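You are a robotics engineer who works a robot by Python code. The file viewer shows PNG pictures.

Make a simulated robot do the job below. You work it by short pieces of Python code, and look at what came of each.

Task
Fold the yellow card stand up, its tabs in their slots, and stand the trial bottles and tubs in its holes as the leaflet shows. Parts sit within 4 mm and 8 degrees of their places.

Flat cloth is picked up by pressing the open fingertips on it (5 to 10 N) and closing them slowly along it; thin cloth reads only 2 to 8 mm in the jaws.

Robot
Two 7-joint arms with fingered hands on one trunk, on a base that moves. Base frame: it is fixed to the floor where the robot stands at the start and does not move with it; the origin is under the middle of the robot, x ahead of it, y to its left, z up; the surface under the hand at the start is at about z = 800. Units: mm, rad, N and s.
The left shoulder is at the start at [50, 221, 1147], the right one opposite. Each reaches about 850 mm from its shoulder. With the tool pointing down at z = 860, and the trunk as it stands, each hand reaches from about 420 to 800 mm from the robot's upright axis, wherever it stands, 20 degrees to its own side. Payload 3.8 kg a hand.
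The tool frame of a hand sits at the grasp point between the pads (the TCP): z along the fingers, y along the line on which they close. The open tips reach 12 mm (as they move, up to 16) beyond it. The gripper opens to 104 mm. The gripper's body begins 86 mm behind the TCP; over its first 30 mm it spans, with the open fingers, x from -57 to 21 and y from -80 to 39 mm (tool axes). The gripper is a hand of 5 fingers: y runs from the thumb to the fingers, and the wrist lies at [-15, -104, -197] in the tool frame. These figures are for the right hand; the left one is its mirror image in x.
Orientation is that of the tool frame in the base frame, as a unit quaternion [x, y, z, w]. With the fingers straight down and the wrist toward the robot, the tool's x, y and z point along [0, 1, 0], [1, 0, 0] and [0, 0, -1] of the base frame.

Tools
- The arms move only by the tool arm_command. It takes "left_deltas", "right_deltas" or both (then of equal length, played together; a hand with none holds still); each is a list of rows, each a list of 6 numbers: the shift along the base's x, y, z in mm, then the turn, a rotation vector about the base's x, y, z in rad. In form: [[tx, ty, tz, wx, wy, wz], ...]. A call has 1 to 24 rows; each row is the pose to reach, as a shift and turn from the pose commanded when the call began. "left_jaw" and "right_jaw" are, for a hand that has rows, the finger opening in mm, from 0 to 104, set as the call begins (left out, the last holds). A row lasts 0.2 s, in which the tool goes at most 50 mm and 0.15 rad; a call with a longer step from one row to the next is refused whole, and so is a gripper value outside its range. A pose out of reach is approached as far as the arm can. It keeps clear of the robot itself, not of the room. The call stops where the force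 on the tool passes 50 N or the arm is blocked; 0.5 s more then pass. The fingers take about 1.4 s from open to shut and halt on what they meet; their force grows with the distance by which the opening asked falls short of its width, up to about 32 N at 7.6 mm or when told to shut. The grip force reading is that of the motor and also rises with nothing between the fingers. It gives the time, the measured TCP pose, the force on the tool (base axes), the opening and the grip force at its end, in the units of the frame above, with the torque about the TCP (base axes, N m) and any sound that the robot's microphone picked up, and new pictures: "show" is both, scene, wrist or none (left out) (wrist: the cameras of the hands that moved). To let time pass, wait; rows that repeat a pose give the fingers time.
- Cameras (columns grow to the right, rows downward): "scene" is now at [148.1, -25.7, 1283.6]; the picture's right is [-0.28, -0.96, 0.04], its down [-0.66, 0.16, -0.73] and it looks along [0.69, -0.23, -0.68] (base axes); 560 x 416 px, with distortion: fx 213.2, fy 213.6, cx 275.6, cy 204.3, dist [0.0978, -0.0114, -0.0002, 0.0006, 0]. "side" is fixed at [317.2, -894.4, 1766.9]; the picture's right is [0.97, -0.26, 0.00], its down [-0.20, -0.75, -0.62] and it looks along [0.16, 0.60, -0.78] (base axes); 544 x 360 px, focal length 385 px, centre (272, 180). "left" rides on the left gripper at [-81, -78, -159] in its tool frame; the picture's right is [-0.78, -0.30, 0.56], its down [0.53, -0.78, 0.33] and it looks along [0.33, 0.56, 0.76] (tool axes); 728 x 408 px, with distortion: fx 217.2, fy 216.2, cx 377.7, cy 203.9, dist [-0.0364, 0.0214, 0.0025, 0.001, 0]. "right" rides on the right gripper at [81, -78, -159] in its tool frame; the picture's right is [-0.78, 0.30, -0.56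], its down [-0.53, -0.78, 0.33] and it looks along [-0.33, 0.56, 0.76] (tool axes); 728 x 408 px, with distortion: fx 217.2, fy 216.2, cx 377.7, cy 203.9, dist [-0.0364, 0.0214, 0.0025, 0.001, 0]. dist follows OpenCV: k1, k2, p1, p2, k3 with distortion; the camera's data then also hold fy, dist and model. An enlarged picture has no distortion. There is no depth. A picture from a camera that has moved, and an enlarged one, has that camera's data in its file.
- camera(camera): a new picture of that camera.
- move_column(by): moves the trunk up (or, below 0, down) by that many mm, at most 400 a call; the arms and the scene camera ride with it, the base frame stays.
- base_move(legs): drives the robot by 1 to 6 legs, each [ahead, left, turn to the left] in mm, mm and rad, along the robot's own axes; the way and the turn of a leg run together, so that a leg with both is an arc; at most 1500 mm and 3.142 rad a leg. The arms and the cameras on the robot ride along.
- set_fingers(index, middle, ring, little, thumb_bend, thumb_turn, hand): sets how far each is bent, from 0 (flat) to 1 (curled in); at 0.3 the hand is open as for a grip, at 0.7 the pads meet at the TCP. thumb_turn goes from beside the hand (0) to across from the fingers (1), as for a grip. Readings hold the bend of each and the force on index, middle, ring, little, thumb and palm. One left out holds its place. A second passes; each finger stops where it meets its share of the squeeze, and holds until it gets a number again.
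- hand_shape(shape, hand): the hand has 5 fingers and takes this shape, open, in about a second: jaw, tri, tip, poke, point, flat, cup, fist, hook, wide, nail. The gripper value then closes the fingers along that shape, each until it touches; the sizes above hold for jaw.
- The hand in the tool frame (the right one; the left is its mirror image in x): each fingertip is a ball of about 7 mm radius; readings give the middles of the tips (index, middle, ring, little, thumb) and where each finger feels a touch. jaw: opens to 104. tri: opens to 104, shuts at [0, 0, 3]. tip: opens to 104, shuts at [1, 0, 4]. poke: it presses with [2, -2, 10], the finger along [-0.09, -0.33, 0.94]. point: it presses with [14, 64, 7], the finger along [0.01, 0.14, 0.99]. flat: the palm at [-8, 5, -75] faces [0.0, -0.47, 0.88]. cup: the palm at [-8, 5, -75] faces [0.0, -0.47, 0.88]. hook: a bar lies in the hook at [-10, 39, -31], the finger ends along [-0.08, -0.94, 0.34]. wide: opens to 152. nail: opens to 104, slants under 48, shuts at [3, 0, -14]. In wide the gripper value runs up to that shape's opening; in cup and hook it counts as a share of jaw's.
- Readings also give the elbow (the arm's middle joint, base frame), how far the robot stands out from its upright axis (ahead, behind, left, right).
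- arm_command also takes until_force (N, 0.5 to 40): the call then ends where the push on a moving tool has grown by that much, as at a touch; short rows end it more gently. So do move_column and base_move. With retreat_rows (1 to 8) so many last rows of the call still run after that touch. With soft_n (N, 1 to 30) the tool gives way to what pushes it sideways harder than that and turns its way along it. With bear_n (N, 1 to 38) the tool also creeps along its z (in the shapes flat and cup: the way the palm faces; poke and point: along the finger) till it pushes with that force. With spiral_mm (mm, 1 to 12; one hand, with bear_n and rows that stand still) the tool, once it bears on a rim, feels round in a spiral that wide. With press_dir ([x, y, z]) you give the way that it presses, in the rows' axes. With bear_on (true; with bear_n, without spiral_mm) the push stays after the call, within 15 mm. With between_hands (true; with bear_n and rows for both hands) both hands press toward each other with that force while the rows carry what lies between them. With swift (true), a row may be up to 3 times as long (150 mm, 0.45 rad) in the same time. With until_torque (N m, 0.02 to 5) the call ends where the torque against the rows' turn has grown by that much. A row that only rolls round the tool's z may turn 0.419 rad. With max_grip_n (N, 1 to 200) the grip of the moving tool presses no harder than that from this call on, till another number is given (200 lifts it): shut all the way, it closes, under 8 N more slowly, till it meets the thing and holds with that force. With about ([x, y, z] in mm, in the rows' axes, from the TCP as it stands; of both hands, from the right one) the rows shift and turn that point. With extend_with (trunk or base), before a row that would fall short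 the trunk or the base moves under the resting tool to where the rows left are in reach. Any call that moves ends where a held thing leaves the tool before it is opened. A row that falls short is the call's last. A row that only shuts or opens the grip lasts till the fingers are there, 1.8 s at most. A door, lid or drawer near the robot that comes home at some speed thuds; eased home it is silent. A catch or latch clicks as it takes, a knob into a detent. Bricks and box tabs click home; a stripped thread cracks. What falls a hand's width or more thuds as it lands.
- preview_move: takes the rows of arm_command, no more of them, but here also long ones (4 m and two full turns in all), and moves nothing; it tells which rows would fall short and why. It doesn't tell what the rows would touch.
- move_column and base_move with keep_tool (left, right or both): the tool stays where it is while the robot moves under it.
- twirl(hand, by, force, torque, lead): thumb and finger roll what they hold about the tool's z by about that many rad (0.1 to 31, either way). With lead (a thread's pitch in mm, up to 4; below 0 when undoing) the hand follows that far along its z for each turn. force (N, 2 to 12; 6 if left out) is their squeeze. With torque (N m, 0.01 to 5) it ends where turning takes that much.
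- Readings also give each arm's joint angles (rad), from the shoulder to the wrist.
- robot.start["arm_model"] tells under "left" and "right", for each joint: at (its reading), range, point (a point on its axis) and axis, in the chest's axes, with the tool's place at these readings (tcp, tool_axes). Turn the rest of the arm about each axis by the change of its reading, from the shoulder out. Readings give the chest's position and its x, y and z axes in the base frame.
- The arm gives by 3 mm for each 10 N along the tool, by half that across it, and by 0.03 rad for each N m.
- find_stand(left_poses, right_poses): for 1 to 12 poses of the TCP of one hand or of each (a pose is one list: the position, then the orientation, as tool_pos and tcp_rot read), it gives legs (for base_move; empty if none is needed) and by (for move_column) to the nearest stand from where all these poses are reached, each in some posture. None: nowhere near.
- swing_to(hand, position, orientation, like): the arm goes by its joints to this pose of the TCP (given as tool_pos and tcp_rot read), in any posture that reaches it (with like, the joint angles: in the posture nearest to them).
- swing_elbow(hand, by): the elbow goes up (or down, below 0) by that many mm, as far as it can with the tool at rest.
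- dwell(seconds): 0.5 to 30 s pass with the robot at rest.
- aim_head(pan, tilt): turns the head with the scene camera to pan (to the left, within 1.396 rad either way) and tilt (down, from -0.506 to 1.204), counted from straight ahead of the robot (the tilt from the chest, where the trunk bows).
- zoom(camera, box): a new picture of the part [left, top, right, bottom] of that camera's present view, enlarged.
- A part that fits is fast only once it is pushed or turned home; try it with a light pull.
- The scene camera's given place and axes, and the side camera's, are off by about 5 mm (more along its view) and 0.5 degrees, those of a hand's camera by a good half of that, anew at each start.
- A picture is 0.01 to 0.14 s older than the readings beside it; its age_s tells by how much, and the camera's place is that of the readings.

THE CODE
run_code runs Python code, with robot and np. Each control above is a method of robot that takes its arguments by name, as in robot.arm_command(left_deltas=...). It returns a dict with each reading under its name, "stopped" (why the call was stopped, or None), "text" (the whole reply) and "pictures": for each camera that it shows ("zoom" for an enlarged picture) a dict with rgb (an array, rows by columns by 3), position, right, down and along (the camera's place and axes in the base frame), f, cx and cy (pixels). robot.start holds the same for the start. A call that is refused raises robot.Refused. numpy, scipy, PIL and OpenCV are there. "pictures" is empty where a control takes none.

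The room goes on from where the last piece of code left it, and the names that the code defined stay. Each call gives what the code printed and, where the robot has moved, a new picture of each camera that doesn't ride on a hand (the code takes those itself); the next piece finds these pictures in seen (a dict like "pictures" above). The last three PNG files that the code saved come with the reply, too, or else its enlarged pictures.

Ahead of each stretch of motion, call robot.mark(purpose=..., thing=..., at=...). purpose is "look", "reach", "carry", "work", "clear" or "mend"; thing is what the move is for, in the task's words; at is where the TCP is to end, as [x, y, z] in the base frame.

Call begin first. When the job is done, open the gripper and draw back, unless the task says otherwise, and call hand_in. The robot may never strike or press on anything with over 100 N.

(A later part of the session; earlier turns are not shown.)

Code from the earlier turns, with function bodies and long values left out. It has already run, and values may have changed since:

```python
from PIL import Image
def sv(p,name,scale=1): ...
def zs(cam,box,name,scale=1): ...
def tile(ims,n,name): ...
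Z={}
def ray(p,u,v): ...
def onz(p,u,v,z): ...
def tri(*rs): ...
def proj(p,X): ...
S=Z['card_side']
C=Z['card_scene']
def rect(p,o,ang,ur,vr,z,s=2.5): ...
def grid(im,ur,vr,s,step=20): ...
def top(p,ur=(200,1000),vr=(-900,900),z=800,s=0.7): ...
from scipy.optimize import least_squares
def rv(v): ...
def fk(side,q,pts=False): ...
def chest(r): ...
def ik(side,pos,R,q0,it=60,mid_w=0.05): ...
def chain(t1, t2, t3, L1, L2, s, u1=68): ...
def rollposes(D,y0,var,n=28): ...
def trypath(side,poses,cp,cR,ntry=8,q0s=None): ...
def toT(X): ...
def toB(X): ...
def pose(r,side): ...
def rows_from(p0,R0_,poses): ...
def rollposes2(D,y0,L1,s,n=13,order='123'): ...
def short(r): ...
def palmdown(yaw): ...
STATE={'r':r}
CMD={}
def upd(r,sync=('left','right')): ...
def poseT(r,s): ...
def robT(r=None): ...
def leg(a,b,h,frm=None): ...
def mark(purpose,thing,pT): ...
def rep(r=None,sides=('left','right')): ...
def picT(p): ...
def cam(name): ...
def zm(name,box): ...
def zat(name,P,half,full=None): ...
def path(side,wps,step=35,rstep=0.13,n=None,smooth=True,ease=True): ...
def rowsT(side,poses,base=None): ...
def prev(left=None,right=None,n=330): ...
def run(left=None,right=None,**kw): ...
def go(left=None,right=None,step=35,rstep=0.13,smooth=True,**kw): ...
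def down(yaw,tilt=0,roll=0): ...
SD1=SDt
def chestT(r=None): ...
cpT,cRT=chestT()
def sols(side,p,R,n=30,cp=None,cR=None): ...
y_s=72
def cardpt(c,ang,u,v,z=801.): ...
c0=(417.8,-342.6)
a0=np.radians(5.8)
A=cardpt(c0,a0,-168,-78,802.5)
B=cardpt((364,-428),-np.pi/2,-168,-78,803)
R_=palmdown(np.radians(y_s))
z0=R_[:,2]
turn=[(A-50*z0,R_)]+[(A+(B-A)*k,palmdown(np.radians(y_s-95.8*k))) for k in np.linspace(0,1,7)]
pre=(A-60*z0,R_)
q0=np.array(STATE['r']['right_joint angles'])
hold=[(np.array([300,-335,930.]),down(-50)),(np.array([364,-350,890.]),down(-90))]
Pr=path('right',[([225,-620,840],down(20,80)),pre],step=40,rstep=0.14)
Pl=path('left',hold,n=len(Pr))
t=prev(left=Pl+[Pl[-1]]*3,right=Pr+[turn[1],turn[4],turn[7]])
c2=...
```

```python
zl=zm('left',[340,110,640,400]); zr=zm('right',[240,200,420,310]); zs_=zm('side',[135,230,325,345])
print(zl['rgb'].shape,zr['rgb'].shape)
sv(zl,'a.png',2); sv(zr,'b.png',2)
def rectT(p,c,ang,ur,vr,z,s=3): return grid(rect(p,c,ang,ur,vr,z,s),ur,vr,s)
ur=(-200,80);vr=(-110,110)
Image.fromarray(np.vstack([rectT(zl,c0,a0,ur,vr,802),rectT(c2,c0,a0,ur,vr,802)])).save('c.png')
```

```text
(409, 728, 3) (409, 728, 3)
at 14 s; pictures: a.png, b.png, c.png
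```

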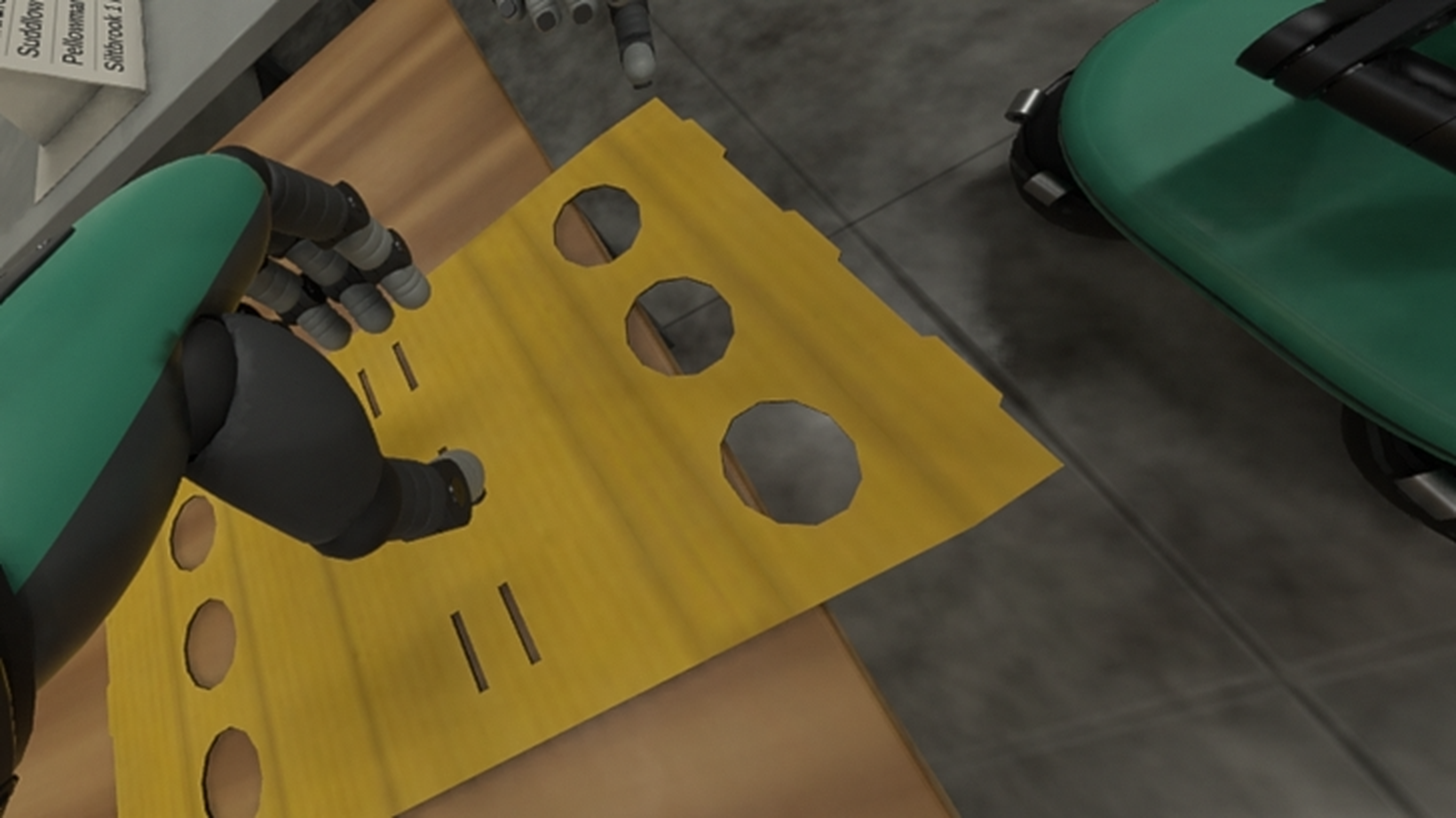

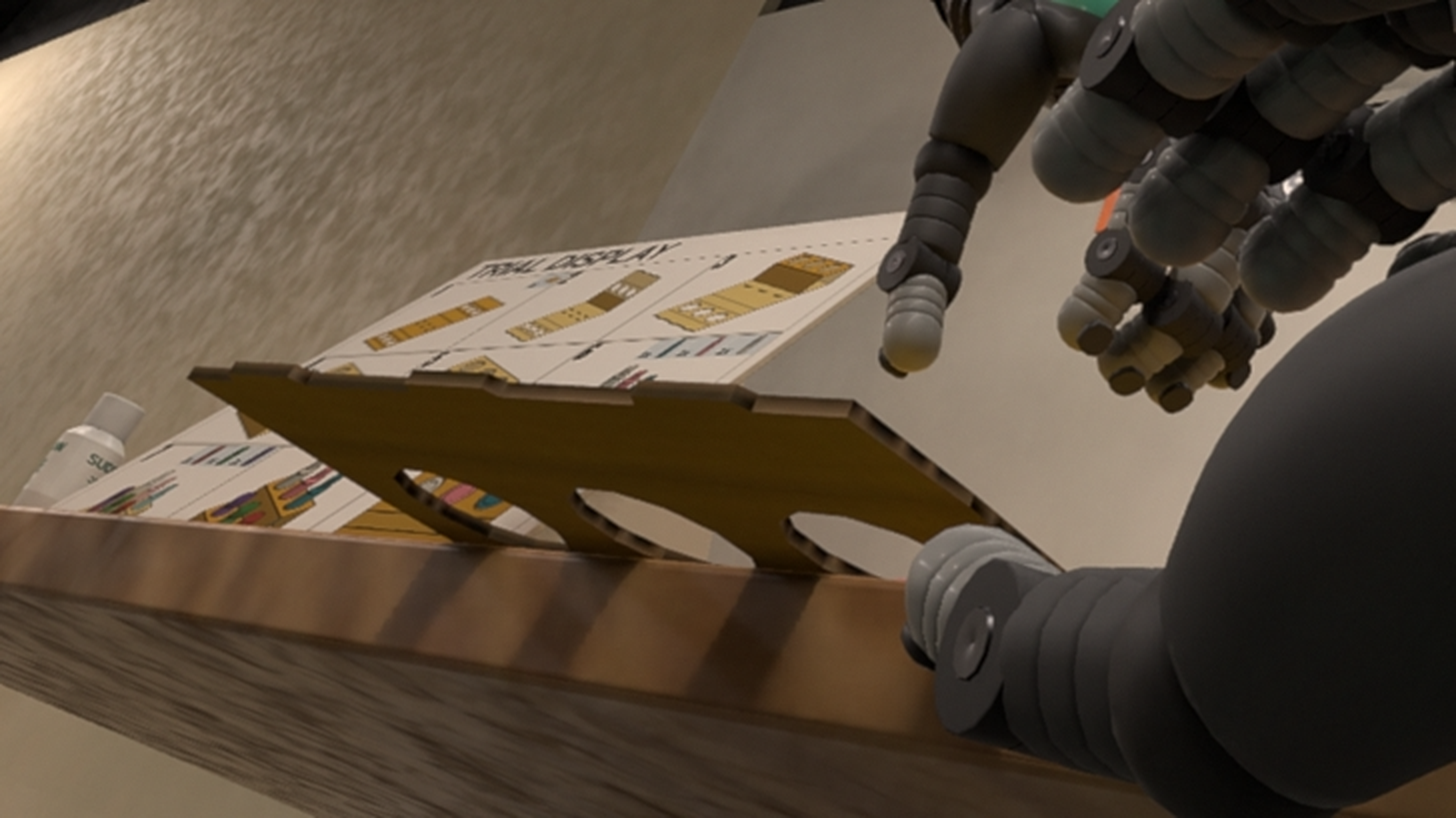

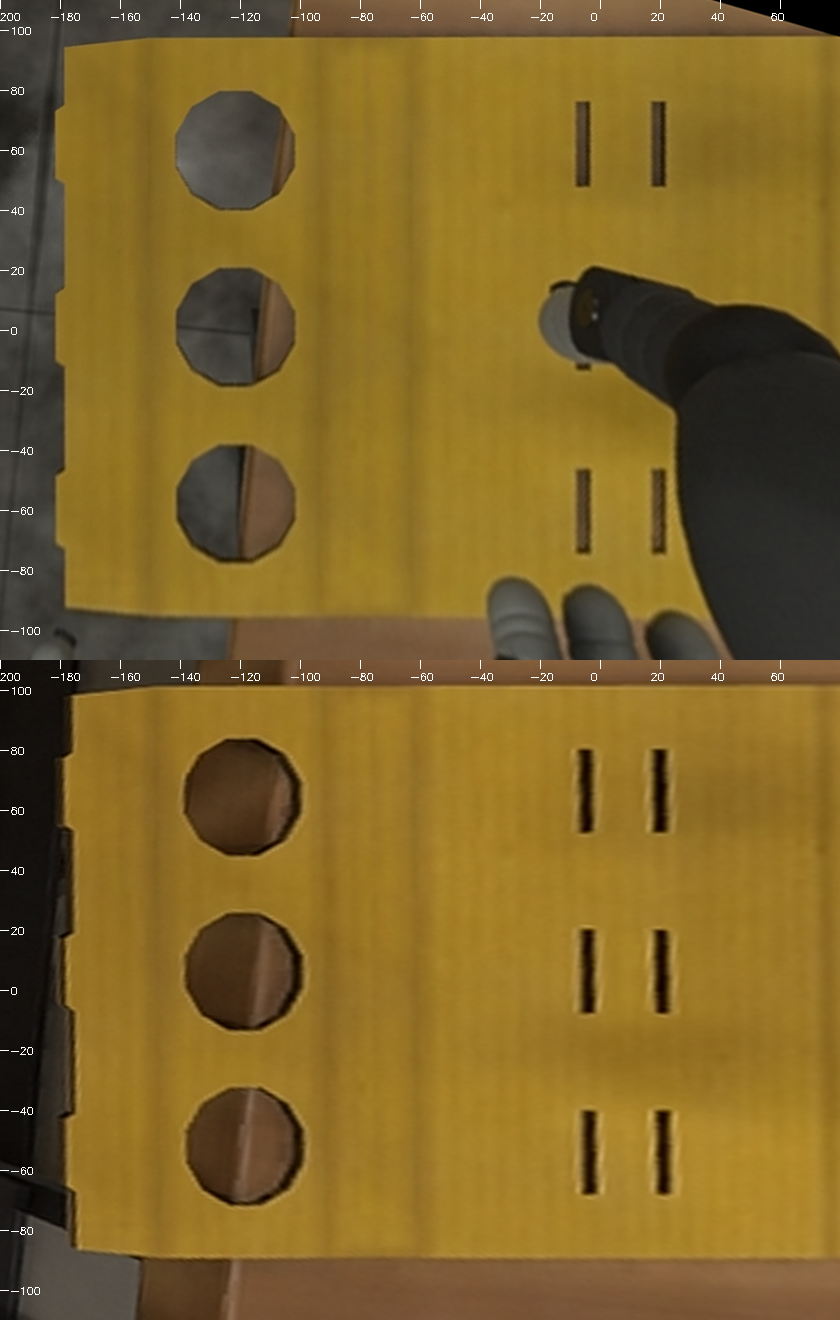

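```python
from scipy import ndimage as ndi
def yellow(im):
    f=im.astype(float); R_,G_,B_=f[...,0],f[...,1],f[...,2]
    return (G_-B_)/(R_+G_+B_+15)
FEAT={}
for i,v in enumerate((60,0,-60)):
    FEAT[f'sF{i}']=(12.4,v,140);FEAT[f'sN{i}']=(-12.4,v,140)
for i,v in enumerate((58,0,-58)):
    FEAT[f'hF{i}']=(151.8,v,1170);FEAT[f'hN{i}']=(-125.7,v,1170)
def feats(p,c,ang,z=802,s=5,tol=11,names=None):
    ur=(-170,190);vr=(-100,100); im=rect(p,c,ang,ur,vr,z,s); Y=yellow(im)
    yv=np.percentile(Y,75); br=im.sum(2).astype(float); yb=np.median(br[Y>yv*0.9])
    m=(Y<yv*0.72)|(br<yb*0.6); lab,n=ndi.label(m); out={}
    for k in range(1,n+1):
        ii=np.argwhere(lab==k); ar=len(ii)/s/s
        if ar<60 or ar>1500: continue
        cu=ur[0]+ii[:,1].mean()/s; cv=vr[1]-ii[:,0].mean()/s
        for nm,(u,v,a_) in FEAT.items():
            if names and nm not in names: continue
            if abs(cu-u)<tol and abs(cv-v)<tol and abs(ar/a_-1)<(0.3 if a_<200 else 0.07):
                out[nm]=(proj(p,cardpt(c,ang,cu,cv,z)),(round(cu,1),round(cv,1),round(ar)))
    return out
views={'S':('side',picT(S)),'C':('scene',picT(C)),'R0':('right',picT(Z['card_r'])),'zl':('left',zl),'c2':('scene',c2)}
OBS=[]
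for k,(cn,p) in views.items():
    f=feats(p,c0,a0); print(k,{n:tuple(map(float,v[1])) for n,v in f.items()})
    for n,v in f.items(): OBS.append((cn,p,('card0',n),v[0],0.3))
```

```text
S {'hN0': (-126.1, 57.7, 1230.0), 'hF0': (151.7, 57.7, 1210.0), 'sN0': (-12.4, 60.3, 104.0), 'sF0': (12.2, 60.2, 101.0), 'hN1': (-126.3, -0.1, 1230.0), 'hF1': (151.7, -0.3, 1240.0), 'sN1': (-12.3, 0.4, 112.0), 'sF1': (12.2, 0.5, 107.0), 'hN2': (-125.9, -57.9, 1245.0), 'hF2': (151.7, -58.0, 1227.0), 'sF2': (12.1, -59.3, 105.0), 'sN2': (-12.1, -60.1, 130.0)}
C {'hF0': (160.9, 61.7, 1190.0), 'sN0': (-4.5, 63.8, 112.0), 'sF0': (19.6, 64.0, 137.0), 'hF1': (161.0, 3.3, 1218.0), 'sN1': (-4.9, 3.4, 143.0), 'sF1': (20.1, 2.9, 131.0), 'hF2': (160.9, -55.3, 1231.0), 'sN2': (-4.8, -57.3, 147.0), 'sF2': (20.1, -57.5, 128.0)}
R0 {'hF0': (151.2, 55.8, 1197.0), 'sF0': (12.1, 58.1, 126.0), 'sN0': (-12.6, 57.9, 127.0), 'hF1': (150.7, -2.3, 1215.0), 'sF1': (11.5, -2.2, 115.0)}
zl {'sN0': (-5.9, 62.1, 128.0), 'sF0': (19.1, 62.2, 138.0), 'sN2': (-6.1, -60.4, 130.0), 'sF2': (19.5, -60.6, 104.0)}
c2 {'hN0': (-119.4, 64.5, 1222.0), 'sF0': (20.4, 66.4, 136.0), 'sN0': (-4.5, 66.0, 120.0), 'hN1': (-118.8, 6.2, 1219.0), 'sN1': (-4.1, 6.3, 109.0), 'sF1': (20.5, 6.2, 114.0), 'hN2': (-118.4, -52.0, 1213.0), 'sN2': (-3.6, -54.2, 105.0), 'sF2': (20.6, -54.8, 118.0)}
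at 14 s; pictures: none, as the robot has not moved
```

```python
for k in FEAT:
    if k[0]=='h': FEAT[k]=FEAT[k][:2]+(1225,)
OBS=[]
for k,(cn,p) in views.items():
    f=feats(p,c0,a0)
    for n,v in f.items(): OBS.append((cn,p,('card0',n),v[0],0.5 if n[0]=='h' else 1.2))
def tips(r,s):
    p,R=poseT(r,s); return p+np.array(r[s+'_fingertips'])@R.T
rr=STATE['r']; TL=tips(rr,'left');TR=tips(rr,'right')
h=lambda u,v:np.array([u/2-.25,v/2-.25])
OBS+=[('left',zl,TR[4],h(638,64),1.5),('left',zl,TL[0],h(408,288),1.5),('left',zl,TL[1],h(373,312),1.5),('left',zl,TL[2],h(331,330),1.5),
 ('right',zr,TL[4],h(912,340),2.5),('right',zr,TR[0],h(1077,158),3),('right',zr,TR[1],h(1176,220),3),('right',zr,TR[2],h(1283,270),3),
 ('scene',c2,TR[4],h(741,546),1.5),('scene',c2,TL[4],h(293,153),1.5),('scene',c2,TL[0],h(455,156),1.5),('scene',c2,TR[0],h(765,448),1.5),
 ('left',zl,('pt','cR'),h(657,98),0.7),('left',zl,('pt','cL'),h(1064,465),0.7),('right',zr,('pt','cR'),h(852,401),0.7),('right',zr,('pt','cL'),h(192,367),0.7),
 ('scene',c2,('pt','cR'),h(650,489),0.7),('scene',c2,('pt','cL'),h(174,542),0.7),('side',picT(S),('pt','cL'),h(113,181),0.7),('side',picT(S),('pt','cR'),h(53,566),0.7)]
CAMS=['side','scene','left','right']
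def corr(p,x):
    M=np.c_[p['right'],p['down'],p['along']]; q=dict(p)
    q['position']=np.array(p['position'])+M@x[:3]; M2=M@rv(x[3:6]/1000); q['right'],q['down'],q['along']=M2.T; return q
CARDS={'card0':[c0[0],c0[1],802,a0*1000]}
PTS={'cR':cardpt(c0,a0,-182,-92,802),'cL':cardpt(c0,a0,-182,92,802)}
def BA():
    global CAL
    pv=[]
    for o in OBS:
        if not any(o[1] is q for q in pv) and o[0]!='side': pv.append(o[1])
    ck=list(CARDS);pk=list(PTS)
    x0=np.r_[np.zeros(24),np.ravel([CARDS[k] for k in ck]),np.ravel([PTS[k] for k in pk]),np.zeros(6*len(pv)),1000.]
    n1=24+4*len(ck);n2=n1+3*len(pk)
    idx=[next((i for i,q in enumerate(pv) if q is o[1]),-1) for o in OBS]
    def res(x,show=False):
        out=[]; cache={}
        for o,i in zip(OBS,idx):
            cn,p,tg,uv,sg=o
            if id(p) not in cache: cache[id(p)]=corr(p,x[6*CAMS.index(cn):][:6]+(x[n2+6*i:][:6] if i>=0 else 0))
            q=cache[id(p)]
            if isinstance(tg,tuple) and tg[0]=='pt': X=x[n1+3*pk.index(tg[1]):][:3]
            elif isinstance(tg,tuple):
                c=x[24+4*ck.index(tg[0]):][:4]; X=cardpt(c,c[3]/1000,FEAT[tg[1]][0]*x[-1]/1000,FEAT[tg[1]][1]*x[-1]/1000,c[2])
            else: X=tg
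            e=(proj(q,X)-uv)/sg; out+=list(e)
            if show and np.abs(e).max()>1.5: print(cn,tg,e*sg)
        for i,cn in enumerate(CAMS):
            s=np.array([4,4,7,7,7,7.])*(0.6 if cn in('left','right') else 1); out+=list(x[6*i:][:6]/s)
        out+=list(x[n2:-1]/np.tile([0.7,0.7,0.7,2,2,2],len(pv)))
        out+=[(x[24+4*i+2]-x[26])/0.05 for i in range(1,len(ck))]+[(x[26]-ZPRI[0])/ZPRI[1]]
        return np.array(out)
    s=least_squares(res,x0,loss='soft_l1',f_scale=1.5); x=s.x; res(x,True)
    CAL={cn:x[6*i:][:6] for i,cn in enumerate(CAMS)}
    for i,k in enumerate(ck): CARDS[k]=x[24+4*i:][:4]
    for i,k in enumerate(pk): PTS[k]=x[n1+3*i:][:3]
    print(CAL,CARDS,PTS,'scale',x[-1],'cost',s.cost,sep='\n')
ZPRI=(802,5)
BA()
```

```text
left [ 240.85 -492.22  774.21] [-0.1   3.14]
scene [ 363.08 -315.87  885.94] [ 0.07 -2.71]
{'side': array([-0.48, -1.07, -1.46,  2.57,  1.49, -0.12]), 'scene': array([ 4.55,  1.82, -2.8 , -3.12, -1.54,  1.95]), 'left': array([ 3.09,  0.1 ,  0.8 ,  2.36,  2.27, -1.29]), 'right': array([-1.33, -5.34, -2.24,  1.96, -0.02, -0.17])}
{'card0': array([ 418.3 , -339.51,  803.33,  100.59])}
{'cR': array([ 246.51, -449.18,  803.43]), 'cL': array([ 228.17, -266.13,  803.22])}
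scale
1002.0508163448768
cost
17.227614358037048
at 14 s; pictures: none, as the robot has not moved
```

```python
def cc(name,p): return corr(p,CAL[name])
c0=CARDS['card0'][:2];a0=CARDS['card0'][3]/1000
A=cardpt(c0,a0,-167,-79,802.0);B=cardpt((364,-428),-np.pi/2,-167,-79,802.5)
mark('reach','yellow card',A)
r=go(right=[(A,R_)],step=22,right_jaw=24); rep(r,['right'])
if not r['stopped']:
    r=run(right=[CMD['right']],right_jaw=0,max_grip_n=15); rep(r,['right']); print(r['right_fingertips'])
    sv(zat('scene',A,60),'a.png',1.6); sv(zat('left',A,90),'b.png',1.6)
```

```text
t 15.0 stopped None robT [-314.76 -334.43    0.  ] chest [-328.7, -244.9, 983.9] [ 0.89 -0.28 -0.37]
  right pT [ 259.56 -434.14  803.4 ] z [0.31 0.95 0.  ] y [-0.  0.  1.] F [ 0.48  0.15 -0.7 ] M [-0.02  0.    0.03] w 26.8 g 4.5 ff [0.0, 0.0, 0.1, 0.1, 0.0, 0.0] 
    q [1.065, 0.895, -1.14, 1.484, 0.478, 1.18, 0.712] elbow [ -59.95 -765.6   820.4 ]
t 16.8 stopped None robT [-314.76 -334.43    0.  ] chest [-328.7, -244.8, 983.9] [ 0.89 -0.28 -0.37]
  right pT [ 259.56 -434.46  803.7 ] z [0.31 0.95 0.  ] y [-0.01  0.    1.  ] F [-0.06  0.51  1.  ] M [ 0.02 -0.05  0.07] w 0.1 g 14.9 ff [9.4, 3.4, 2.9, 0.1, 13.9, 0.0] 
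    q [1.065, 0.897, -1.138, 1.484, 0.478, 1.18, 0.71] elbow [ -61.03 -765.53  819.4 ]
[[7.4, 3.4, 4.4], [-11.3, 3.7, 4.4], [-27.1, 3.8, 0.4], [-43.1, 1.4, -11.9], [0.4, -10.1, 2.7]]
at 17 s; pictures: scene, side, a.png, b.png
```

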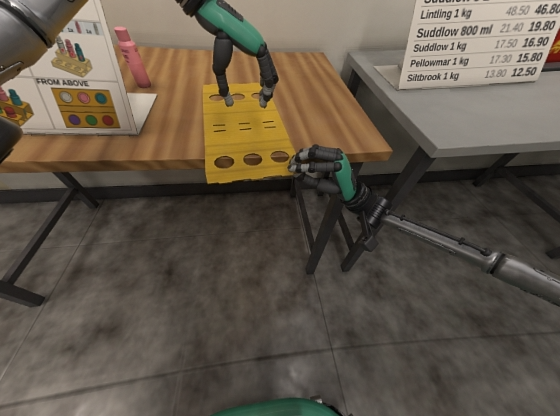

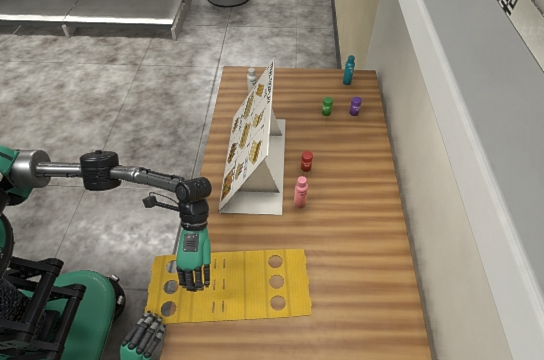

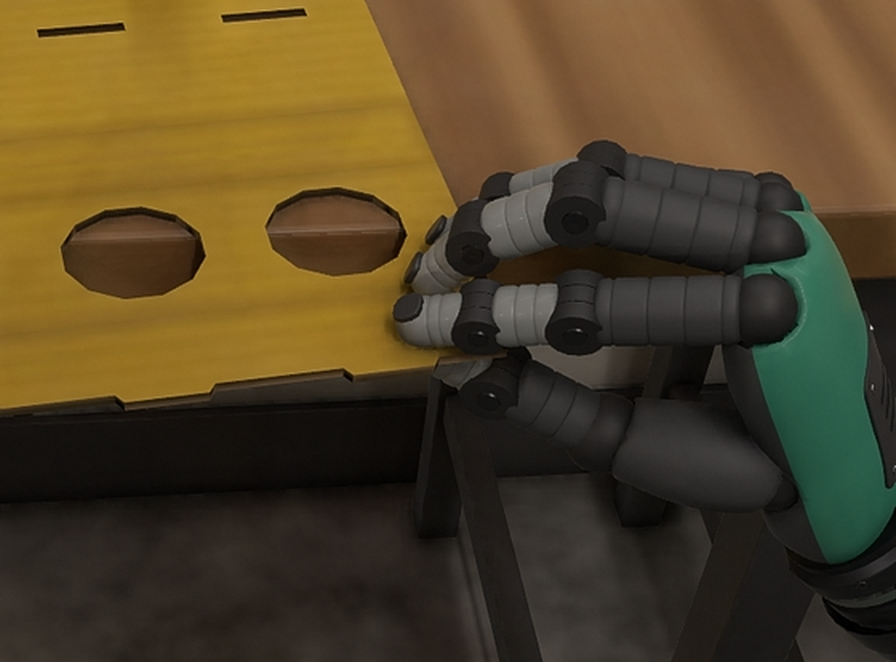

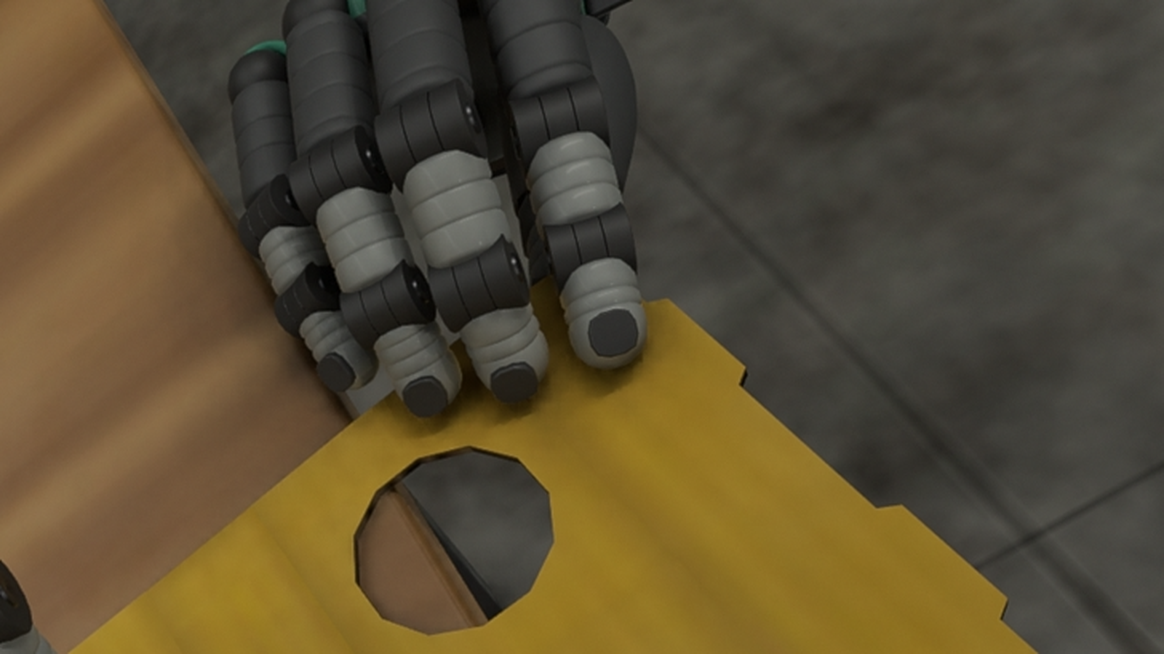

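```python
B=cardpt((364,-428),-np.pi/2,-167,-79,805)
A2=A.copy();A2[2]=805
N=20; ks=(1-np.cos(np.linspace(0,np.pi,N+1)[1:]))/2*0.5+np.linspace(0,1,N+1)[1:]*0.5
P=[(A2+(B-A2)*k**0.9,palmdown(np.radians(y_s-95.8*k))) for k in ks]
t=prev(right=P); print(t)
if t=='ok':
    mark('carry','yellow card',B)
    r=run(right=P); rep(r,['right']); print(r['right_fingertips'])
    sv(zm('side',[135,230,325,358]),'a.png',2); sv(cam('left'),'b.png',1.6); sv(zm('scene',[170,70,400,240]),'c.png',2)
```

```text
ok
t 22.3 stopped None robT [-314.85 -334.47    0.  ] chest [-328.8, -244.9, 984.2] [ 0.89 -0.28 -0.37]
  right pT [ 283.47 -262.76  805.2 ] z [ 0.92 -0.4   0.  ] y [-0.    0.01  1.  ] F [-0.66  0.1   0.1 ] M [-0.03 -0.01  0.04] w 0.1 g 14.9 ff [12.2, 2.6, 2.0, 0.0, 16.7, 0.1] 
    q [1.129, -0.065, -1.464, 1.255, 1.674, 1.773, -1.585] elbow [   2.09 -507.7   757.2 ]
[[7.4, 2.7, 4.4], [-11.3, 3.7, 4.4], [-27.6, 4.3, 0.0], [-43.1, 1.4, -11.9], [0.4, -10.1, 2.7]]
at 22 s; pictures: scene, side, a.png, b.png, c.png
```

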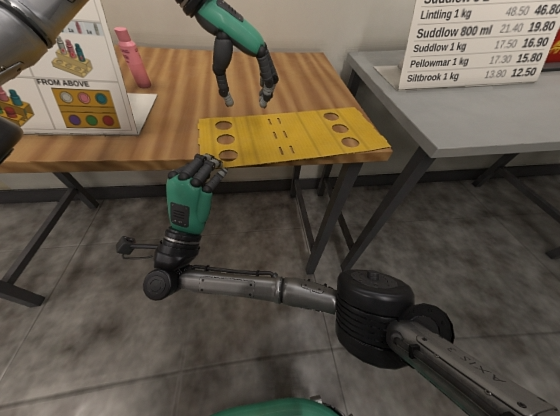

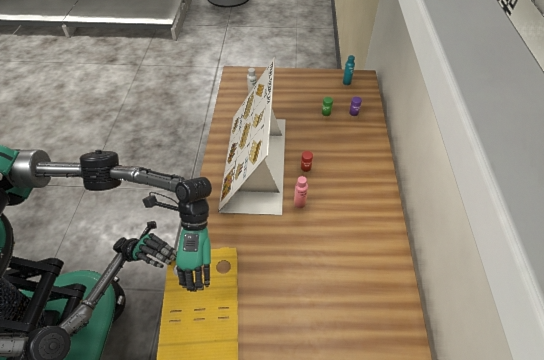

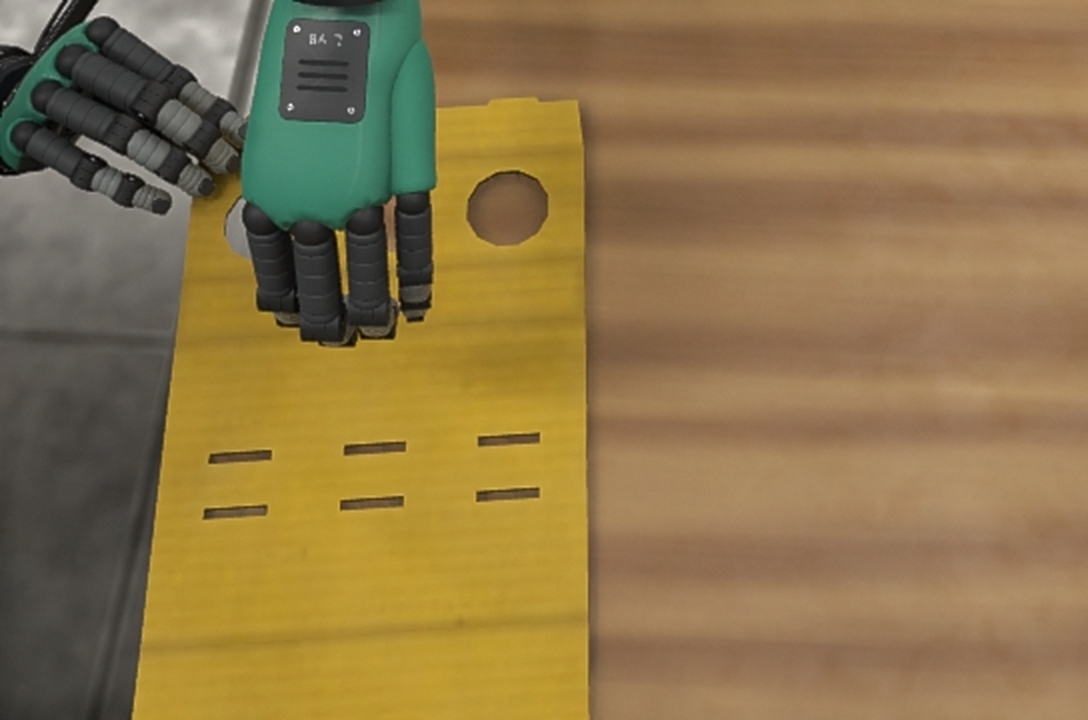

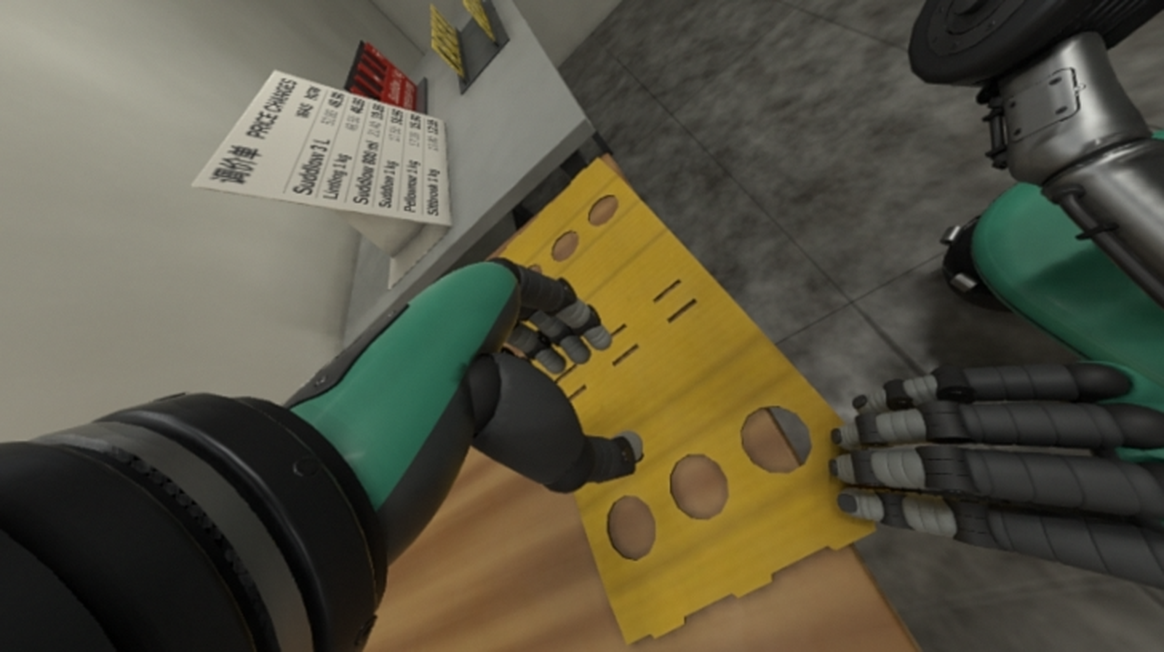

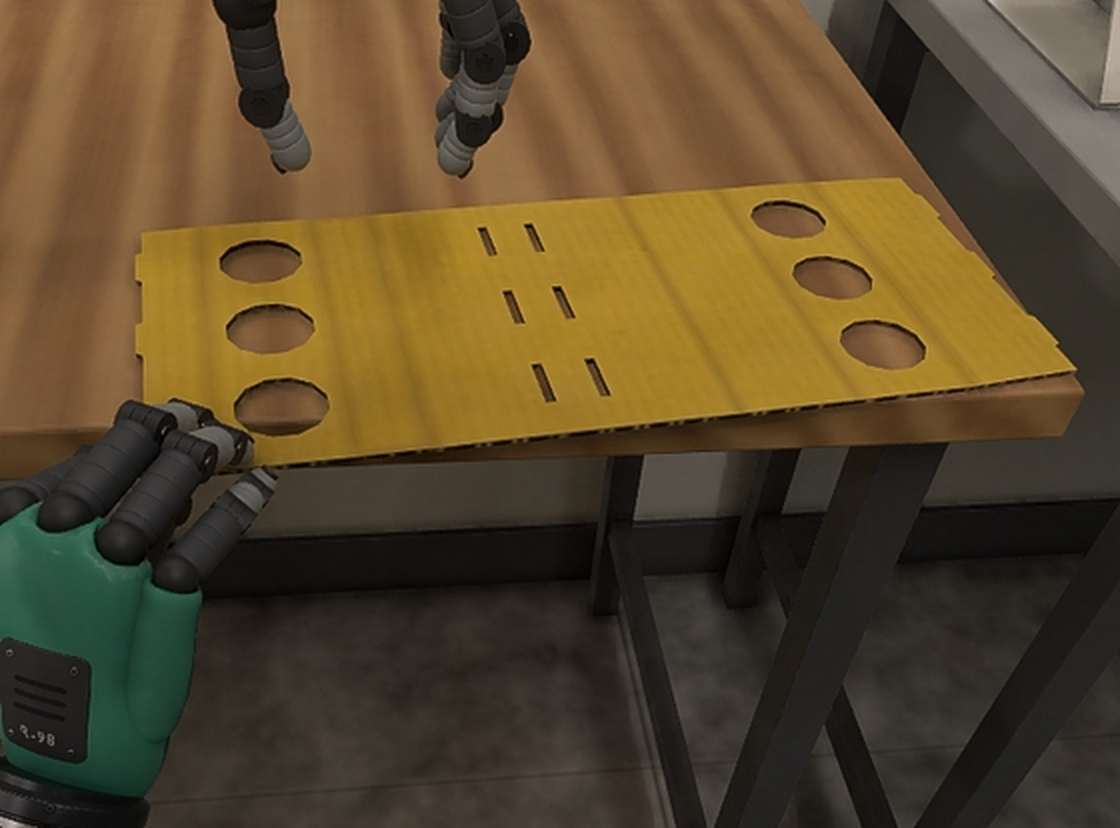

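```python
ZT=803.3
def fitcard(vs,c,ang,tol=11,names=None,z=ZT,verbose=True):
    for it in range(2):
        U=[];X=[];W=[]
        for cn,p in vs:
            q=cc(cn,p); f=feats(q,c,ang,z,tol=tol,names=names)
            for n,(uv,_) in f.items():
                U.append(FEAT[n][:2]);X.append(onz(q,uv[0],uv[1],z)[:2]);W.append(1 if n[0]=='h' else 0.6)
            if it and verbose: print('  ',cn,{n:(round(float(v[1][0]-FEAT[n][0]),1),round(float(v[1][1]-FEAT[n][1]),1)) for n,v in f.items()})
        U=np.array(U)*1.002;X=np.array(X);W=np.array(W)
        s=least_squares(lambda x:((U@rv([0,0,x[2]])[:2,:2].T+x[:2]-X)*W[:,None]).ravel(),[c[0],c[1],ang],loss='soft_l1')
        c=s.x[:2];ang=s.x[2]
    print('card',c,np.degrees(ang)); return c,ang
vsc=zm('scene',[170,70,400,240]); vl=zm('left',[340,80,620,408]); vsd=zm('side',[135,230,325,358])
q=cc('scene',vsc); p1=onz(q,270/2,329/2,ZT);p2=onz(q,832/2,277/2,ZT); ang=np.arctan2(*(p2-p1)[1::-1]); c=p1[:2]+125.7*np.array([np.cos(ang),np.sin(ang)])
c1_,a1_=fitcard([('scene',vsc),('left',vl),('side',vsd)],c,ang)
print('table edge',onz(q,0,430/2,801),onz(q,1083/2,391/2,801))
sdq=cc('side',SD1); print(onz(sdq,222,66.5,801),onz(sdq,160.5,359,801))
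```

```text
scene {'hN0': (-0.1, 0.3), 'hF0': (-0.2, -0.7), 'sF0': (0.5, 0.4), 'sN0': (0.4, -0.4), 'hF1': (0.3, 0.2), 'hN1': (0.1, -0.1), 'sF1': (0.2, 0.3), 'sN1': (0.5, -0.4), 'hF2': (0.0, 0.0), 'sN2': (0.7, -0.4), 'sF2': (0.5, -0.2)}
   left {'hN0': (0.0, 0.7), 'hN1': (0.0, 0.6), 'hF1': (-1.1, 0.4), 'sN1': (0.4, 0.5), 'hN2': (0.2, -0.1), 'sN2': (0.6, 0.3)}
   side {'hN0': (-1.0, -0.4), 'sN0': (-0.4, -0.3), 'sF0': (-0.3, 0.1), 'sN1': (-0.3, -0.4), 'sF1': (-0.5, -0.3), 'sF2': (-0.3, -0.6), 'sN2': (0.1, -1.0)}
card [ 379.97 -420.21] -83.41321852691408
table edge [ 300.94 -189.41  801.  ] [ 302.25 -661.32  801.  ]
[297.48 626.63 801.  ] [ 305.42 -527.96  801.  ]
at 22 s; pictures: 229_zoom.png, 230_zoom.png, 231_zoom.png
```

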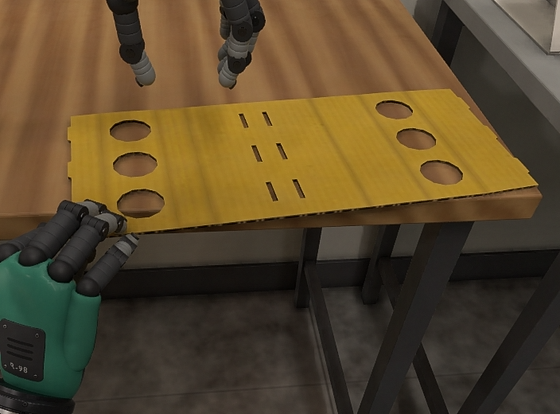

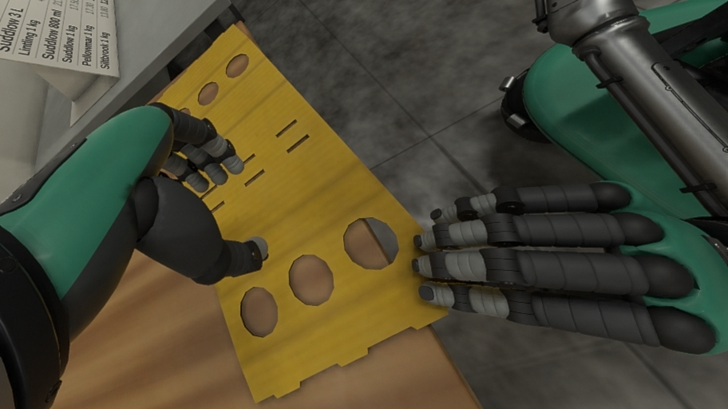

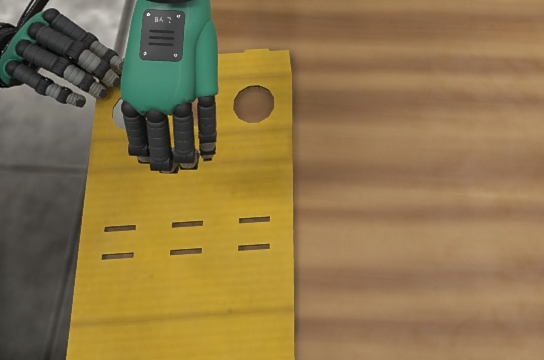

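```python
P=path('right',[(B+[0,-3,0],palmdown(np.radians(y_s-95.8-6.8)))],rstep=0.035)
t=prev(right=P); print(t)
if t=='ok':
    mark('carry','yellow card',B)
    r=run(right=P); rep(r,['right'])
    vsc=zm('scene',[170,70,400,240]); vl=zm('left',[340,80,620,408]); vsd=zm('side',[135,230,325,358])
    c1_,a1_=fitcard([('scene',vsc),('left',vl),('side',vsd)],(362,-424),np.radians(-89.5))
```

```text
ok
t 23.6 stopped None robT [-314.76 -334.43    0.  ] chest [-328.9, -244.8, 984.3] [ 0.89 -0.28 -0.37]
  right pT [ 283.8  -265.39  803.7 ] z [ 0.86 -0.51  0.  ] y [-0.    0.01  1.  ] F [ 0.28 -0.54  0.8 ] M [-0.03  0.    0.  ] w 0.1 g 15.1 ff [12.4, 2.7, 2.0, 0.1, 16.3, 0.1] 
    q [1.122, -0.15, -1.433, 1.133, 1.653, 1.84, -1.623] elbow [  -3.82 -482.71  762.3 ]
   scene {'hF0': (0.9, 1.3), 'hN0': (0.2, 0.0), 'sN0': (0.6, 0.4), 'sF0': (0.5, 0.7), 'hF1': (0.2, 0.1), 'hN1': (0.3, -0.2), 'sN1': (0.5, 0.3), 'sF1': (0.3, -0.1), 'hF2': (0.1, -0.1), 'hN2': (0.2, -0.4), 'sN2': (0.5, -0.9), 'sF2': (-0.1, -0.6)}
   left {'hF0': (-0.3, 0.0), 'hN1': (-0.2, 0.7), 'hF1': (-0.8, 0.0), 'sN1': (0.4, 0.8), 'hN2': (-0.2, 0.1), 'hF2': (-1.5, -0.2), 'sN2': (-0.2, -0.8), 'sF2': (-0.7, -0.9)}
   side {'hN0': (-0.4, 0.0), 'sN0': (-0.2, -0.7), 'sF0': (0.1, -0.3), 'sN1': (-0.2, -0.4), 'sF1': (-0.2, -0.6), 'sF2': (0.0, -0.9), 'sN2': (0.2, -0.9)}
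card [ 362.23 -431.62] -89.27984878766338
at 24 s; pictures: scene, side, 234_zoom.png, 235_zoom.png, 236_zoom.png
```

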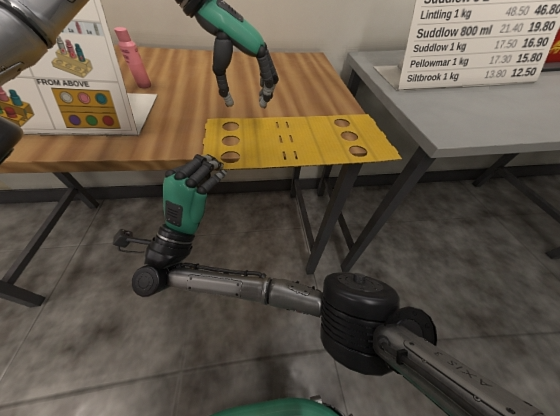

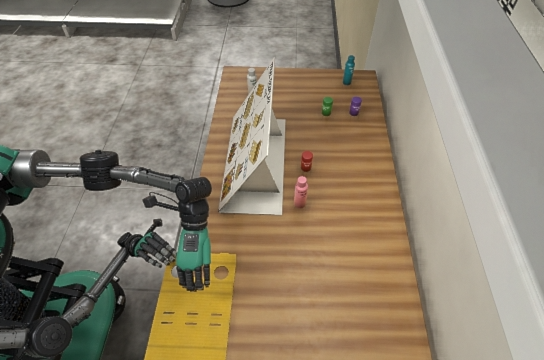

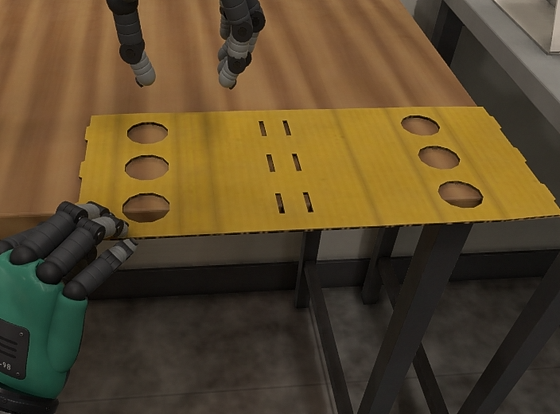

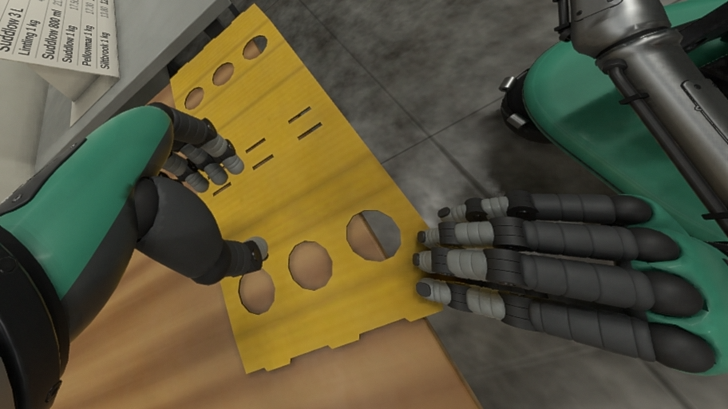

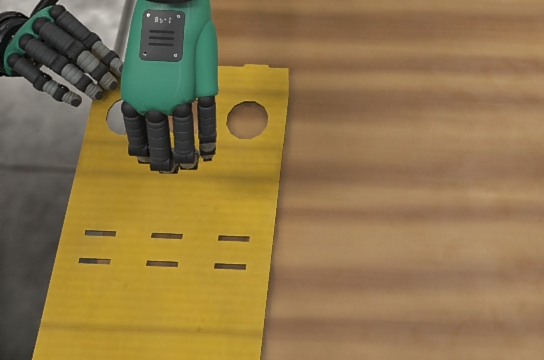

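```python
H=cardpt(c1_,a1_,-65,2,821)
print(prev(left=[(H-[0,0,10],down(-90))]))
mark('reach','yellow card base',H-[0,0,6])
r=go(left=[(H,down(-90))],step=22,left_jaw=36); rep(r,['left'])
mark('work','yellow card base',H-[0,0,6])
r=run(left=[CMD['left']]*5,bear_n=12,bear_on=True); rep(r); print(r['text'][:600]); print(tips(r,'left'))
sv(zat('scene',H,70),'a.png',1.6)
```

```text
ok
t 25.3 stopped None robT [-314.76 -334.43    0.  ] chest [-328.8, -244.7, 984.2] [ 0.89 -0.28 -0.37]
  left pT [ 364.63 -364.99  819.4 ] z [ 0. -0. -1.] y [-0. -1.  0.] F [-0.16 -0.16  0.2 ] M [-0.01 -0.   -0.01] w 37.1 g 0.0 ff [0.0, 0.0, 0.0, 0.0, 0.0, 0.0] 
    q [1.815, 0.068, -0.984, 0.728, 1.583, -1.478, -0.981] elbow [  90.15 -117.6   946.4 ]
  off left [ 1.   -2.56 -7.  ] 0.010240180524079847
t 26.8 stopped None robT [-314.85 -334.47    0.  ] chest [-329.5, -245.2, 982.4] [ 0.89 -0.28 -0.37]
  left pT [ 364.41 -369.16  814.  ] z [-0.   -0.01 -1.  ] y [ 0.   -1.    0.01] F [ 0.8  -2.47 10.9 ] M [-0.24  0.08  0.05] w 31.7 g 0.0 ff [9.5, 0.0, 0.1, 0.0, 0.8, 0.1] 
    q [1.801, 0.066, -0.981, 0.728, 1.581, -1.466, -0.986] elbow [  91.47 -119.06  941.8 ]
  right pT [ 283.37 -264.37  804.3 ] z [ 0.86 -0.51  0.  ] y [-0.    0.01  1.  ] F [0.1  0.35 0.9 ] M [-0.04  0.01  0.06] w 0.1 g 15.1 ff [9.4, 3.2, 3.1, 0.0, 15.2, 0.1] 
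    q [1.122, -0.15, -1.433, 1.133, 1.653, 1.838, -1.623] elbow [  -3.82 -482.71  762.3 ]
time_s: 26.8
left_tool_pos: [232.5, -463.7, 814.0]
left_tcp_rot: [0.988, -0.156, -0.001, 0.005]
left_contact_force: [0.0, -2.6, 10.9]
left_mean force: [0.43, -0.28, 8.12]
left_still pressing with: 12
left_moment: [-0.2, 0.15, 0.05]
left_width: 31.7
left_grasp_force: 0.0
left_shape: jaw
left_bend: [0.6, 0.59, 0.56, 0.56, 0.61, 1.0]
left_finger forces: [9.5, 0.0, 0.1, 0.0, 0.8, 0.1]
left_fingertips: [[-5.9, 22.5, 3.2], [11.2, 22.0, 3.2], [26.8, 25.7, 0.4], [42.2, 28.1, -12.5], [-0.4, -14.9, 1.4]]
left_touch: [[-10.1, 21.6, 10.8], -, -, -, [-3.4, -15.3, 10.6]]
left_joint angles: [1.801, 0.066, -0
[[ 358.53 -391.7   811.03]
 [ 375.63 -391.18  811.02]
 [ 391.24 -394.84  813.85]
 [ 406.64 -397.09  826.77]
 [ 364.   -354.27  812.45]]
at 27 s; pictures: scene, side, a.png
```

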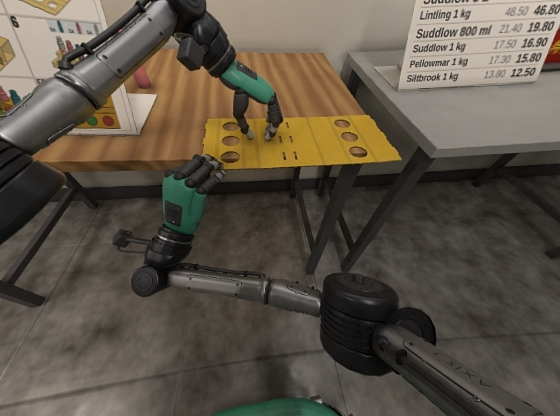

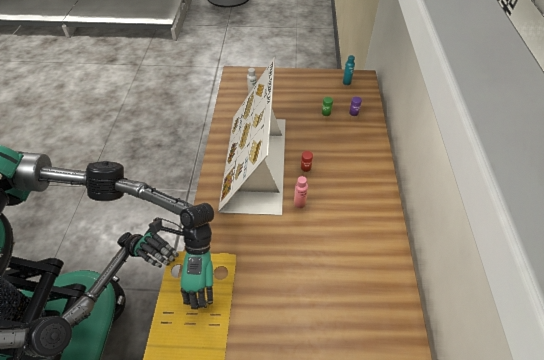

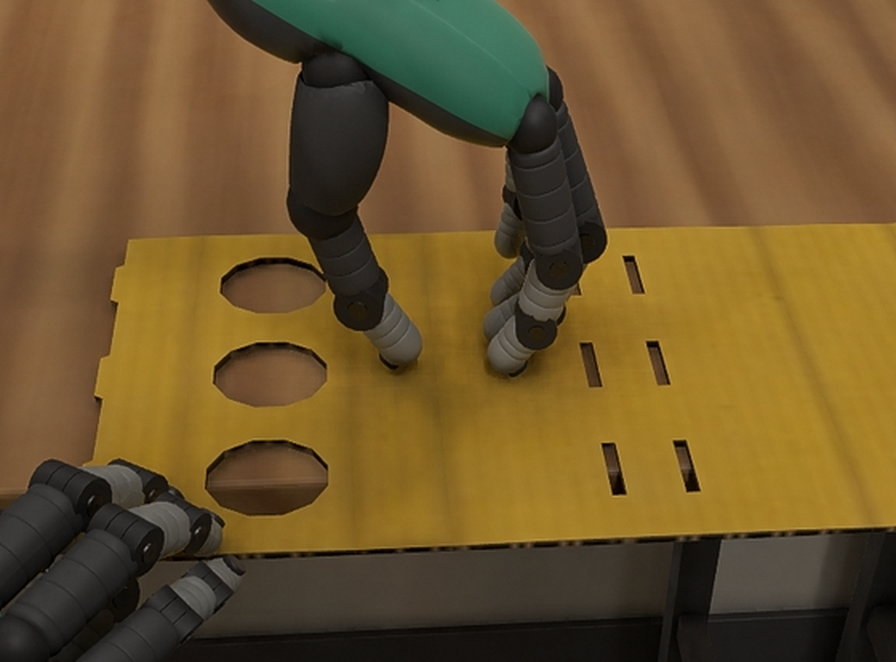

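```python
ZM=802.1
def wallpose(c,ang,sgn,L1,t1,t2,t3,s,v,yoff=-3.3,dth=0,du=0,dz=0):
    # sgn=+1 tall end (right hand), -1 low end (left hand); tool y from thumb(inner face) to fingers(outer face)
    u,z,th=chain(t1,t2,t3,L1,56.2,s,u1=68)
    eu=np.array([np.cos(ang),np.sin(ang),0])*sgn; ev=np.array([-np.sin(ang),np.cos(ang),0]); ez=np.array([0,0,1.])
    n=-np.sin(th)*eu+np.cos(th)*ez
    p=np.array([c[0],c[1],ZM])+(u+du)*eu+(z+dz)*ez+v*ev+n*yoff
    th+=dth; y=-(-np.sin(th)*eu+np.cos(th)*ez)
    return p,np.c_[np.cross(y,ev),y,ev]
d2=np.radians
G=wallpose(c1_,a1_,1,56.2,0,0,0,33,-81); print(G)
def rollR(k): return wallpose(c1_,a1_,1,56.2,0,0,d2(k),33,-81)[1]
p_,R__=CMD['right']
coarse=[wallpose(c1_,a1_,1,56.2,d2(a),d2(b),d2(c),33,-81) for a,b,c in ((30,0,0),(60,0,0),(90,0,0),(90,15,15),(90,30,30),(90,45,45),(90,60,60),(90,75,75),(90,90,90))]
ret=(p_-45*R__[:,2],R__)
for via in ([[215,-330,810,165],[215,-480,815,90]],[[220,-400,810,170],[220,-580,815,90]],[[225,-450,830,170],[225,-640,830,90]]):
    w=[ret]+[(np.array(v[:3],float),rollR(v[3])) for v in via]+[(G[0]-45*G[1][:,2],G[1]),G]
    print(prev(right=w+coarse))
```

```text
(array([ 283.92, -646.02,  798.8 ]), array([[ 0.01, -0.  ,  1.  ],
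       [-1.  , -0.  ,  0.01],
       [ 0.  , -1.  ,  0.  ]]))
right hand would fall short: row 4, 5, 6 (row 4: joint 4 at its end (1 is at the shoulder); short by 62.0 mm and 0.576 rad; another posture of the arm reaches the last pose; with extend_with the robot looks for a place from which the rows are in reach)
right fingertips at the last pose, as now bent (base frame): [[135.0, -504.0,
right hand would fall short: row 4, 5, 6 (row 4: joint 4, 5 at its end (1 is at the shoulder); short by 25.0 mm and 0.559 rad; another posture of the arm reaches the last pose; with extend_with the robot looks for a place from which the rows are in reach)
right fingertips at the last pose, as now bent (base frame): [[135.0, -504
right hand would fall short: row 4, 5, 6 (row 4: the arm would meet the robot's body; short by 12.0 mm and 0.593 rad; another posture of the arm reaches the last pose; with extend_with the robot looks for a place from which the rows are in reach)
right fingertips at the last pose, as now bent (base frame): [[135.0, -504.0, 820.0
at 27 s; pictures: scene, side
```

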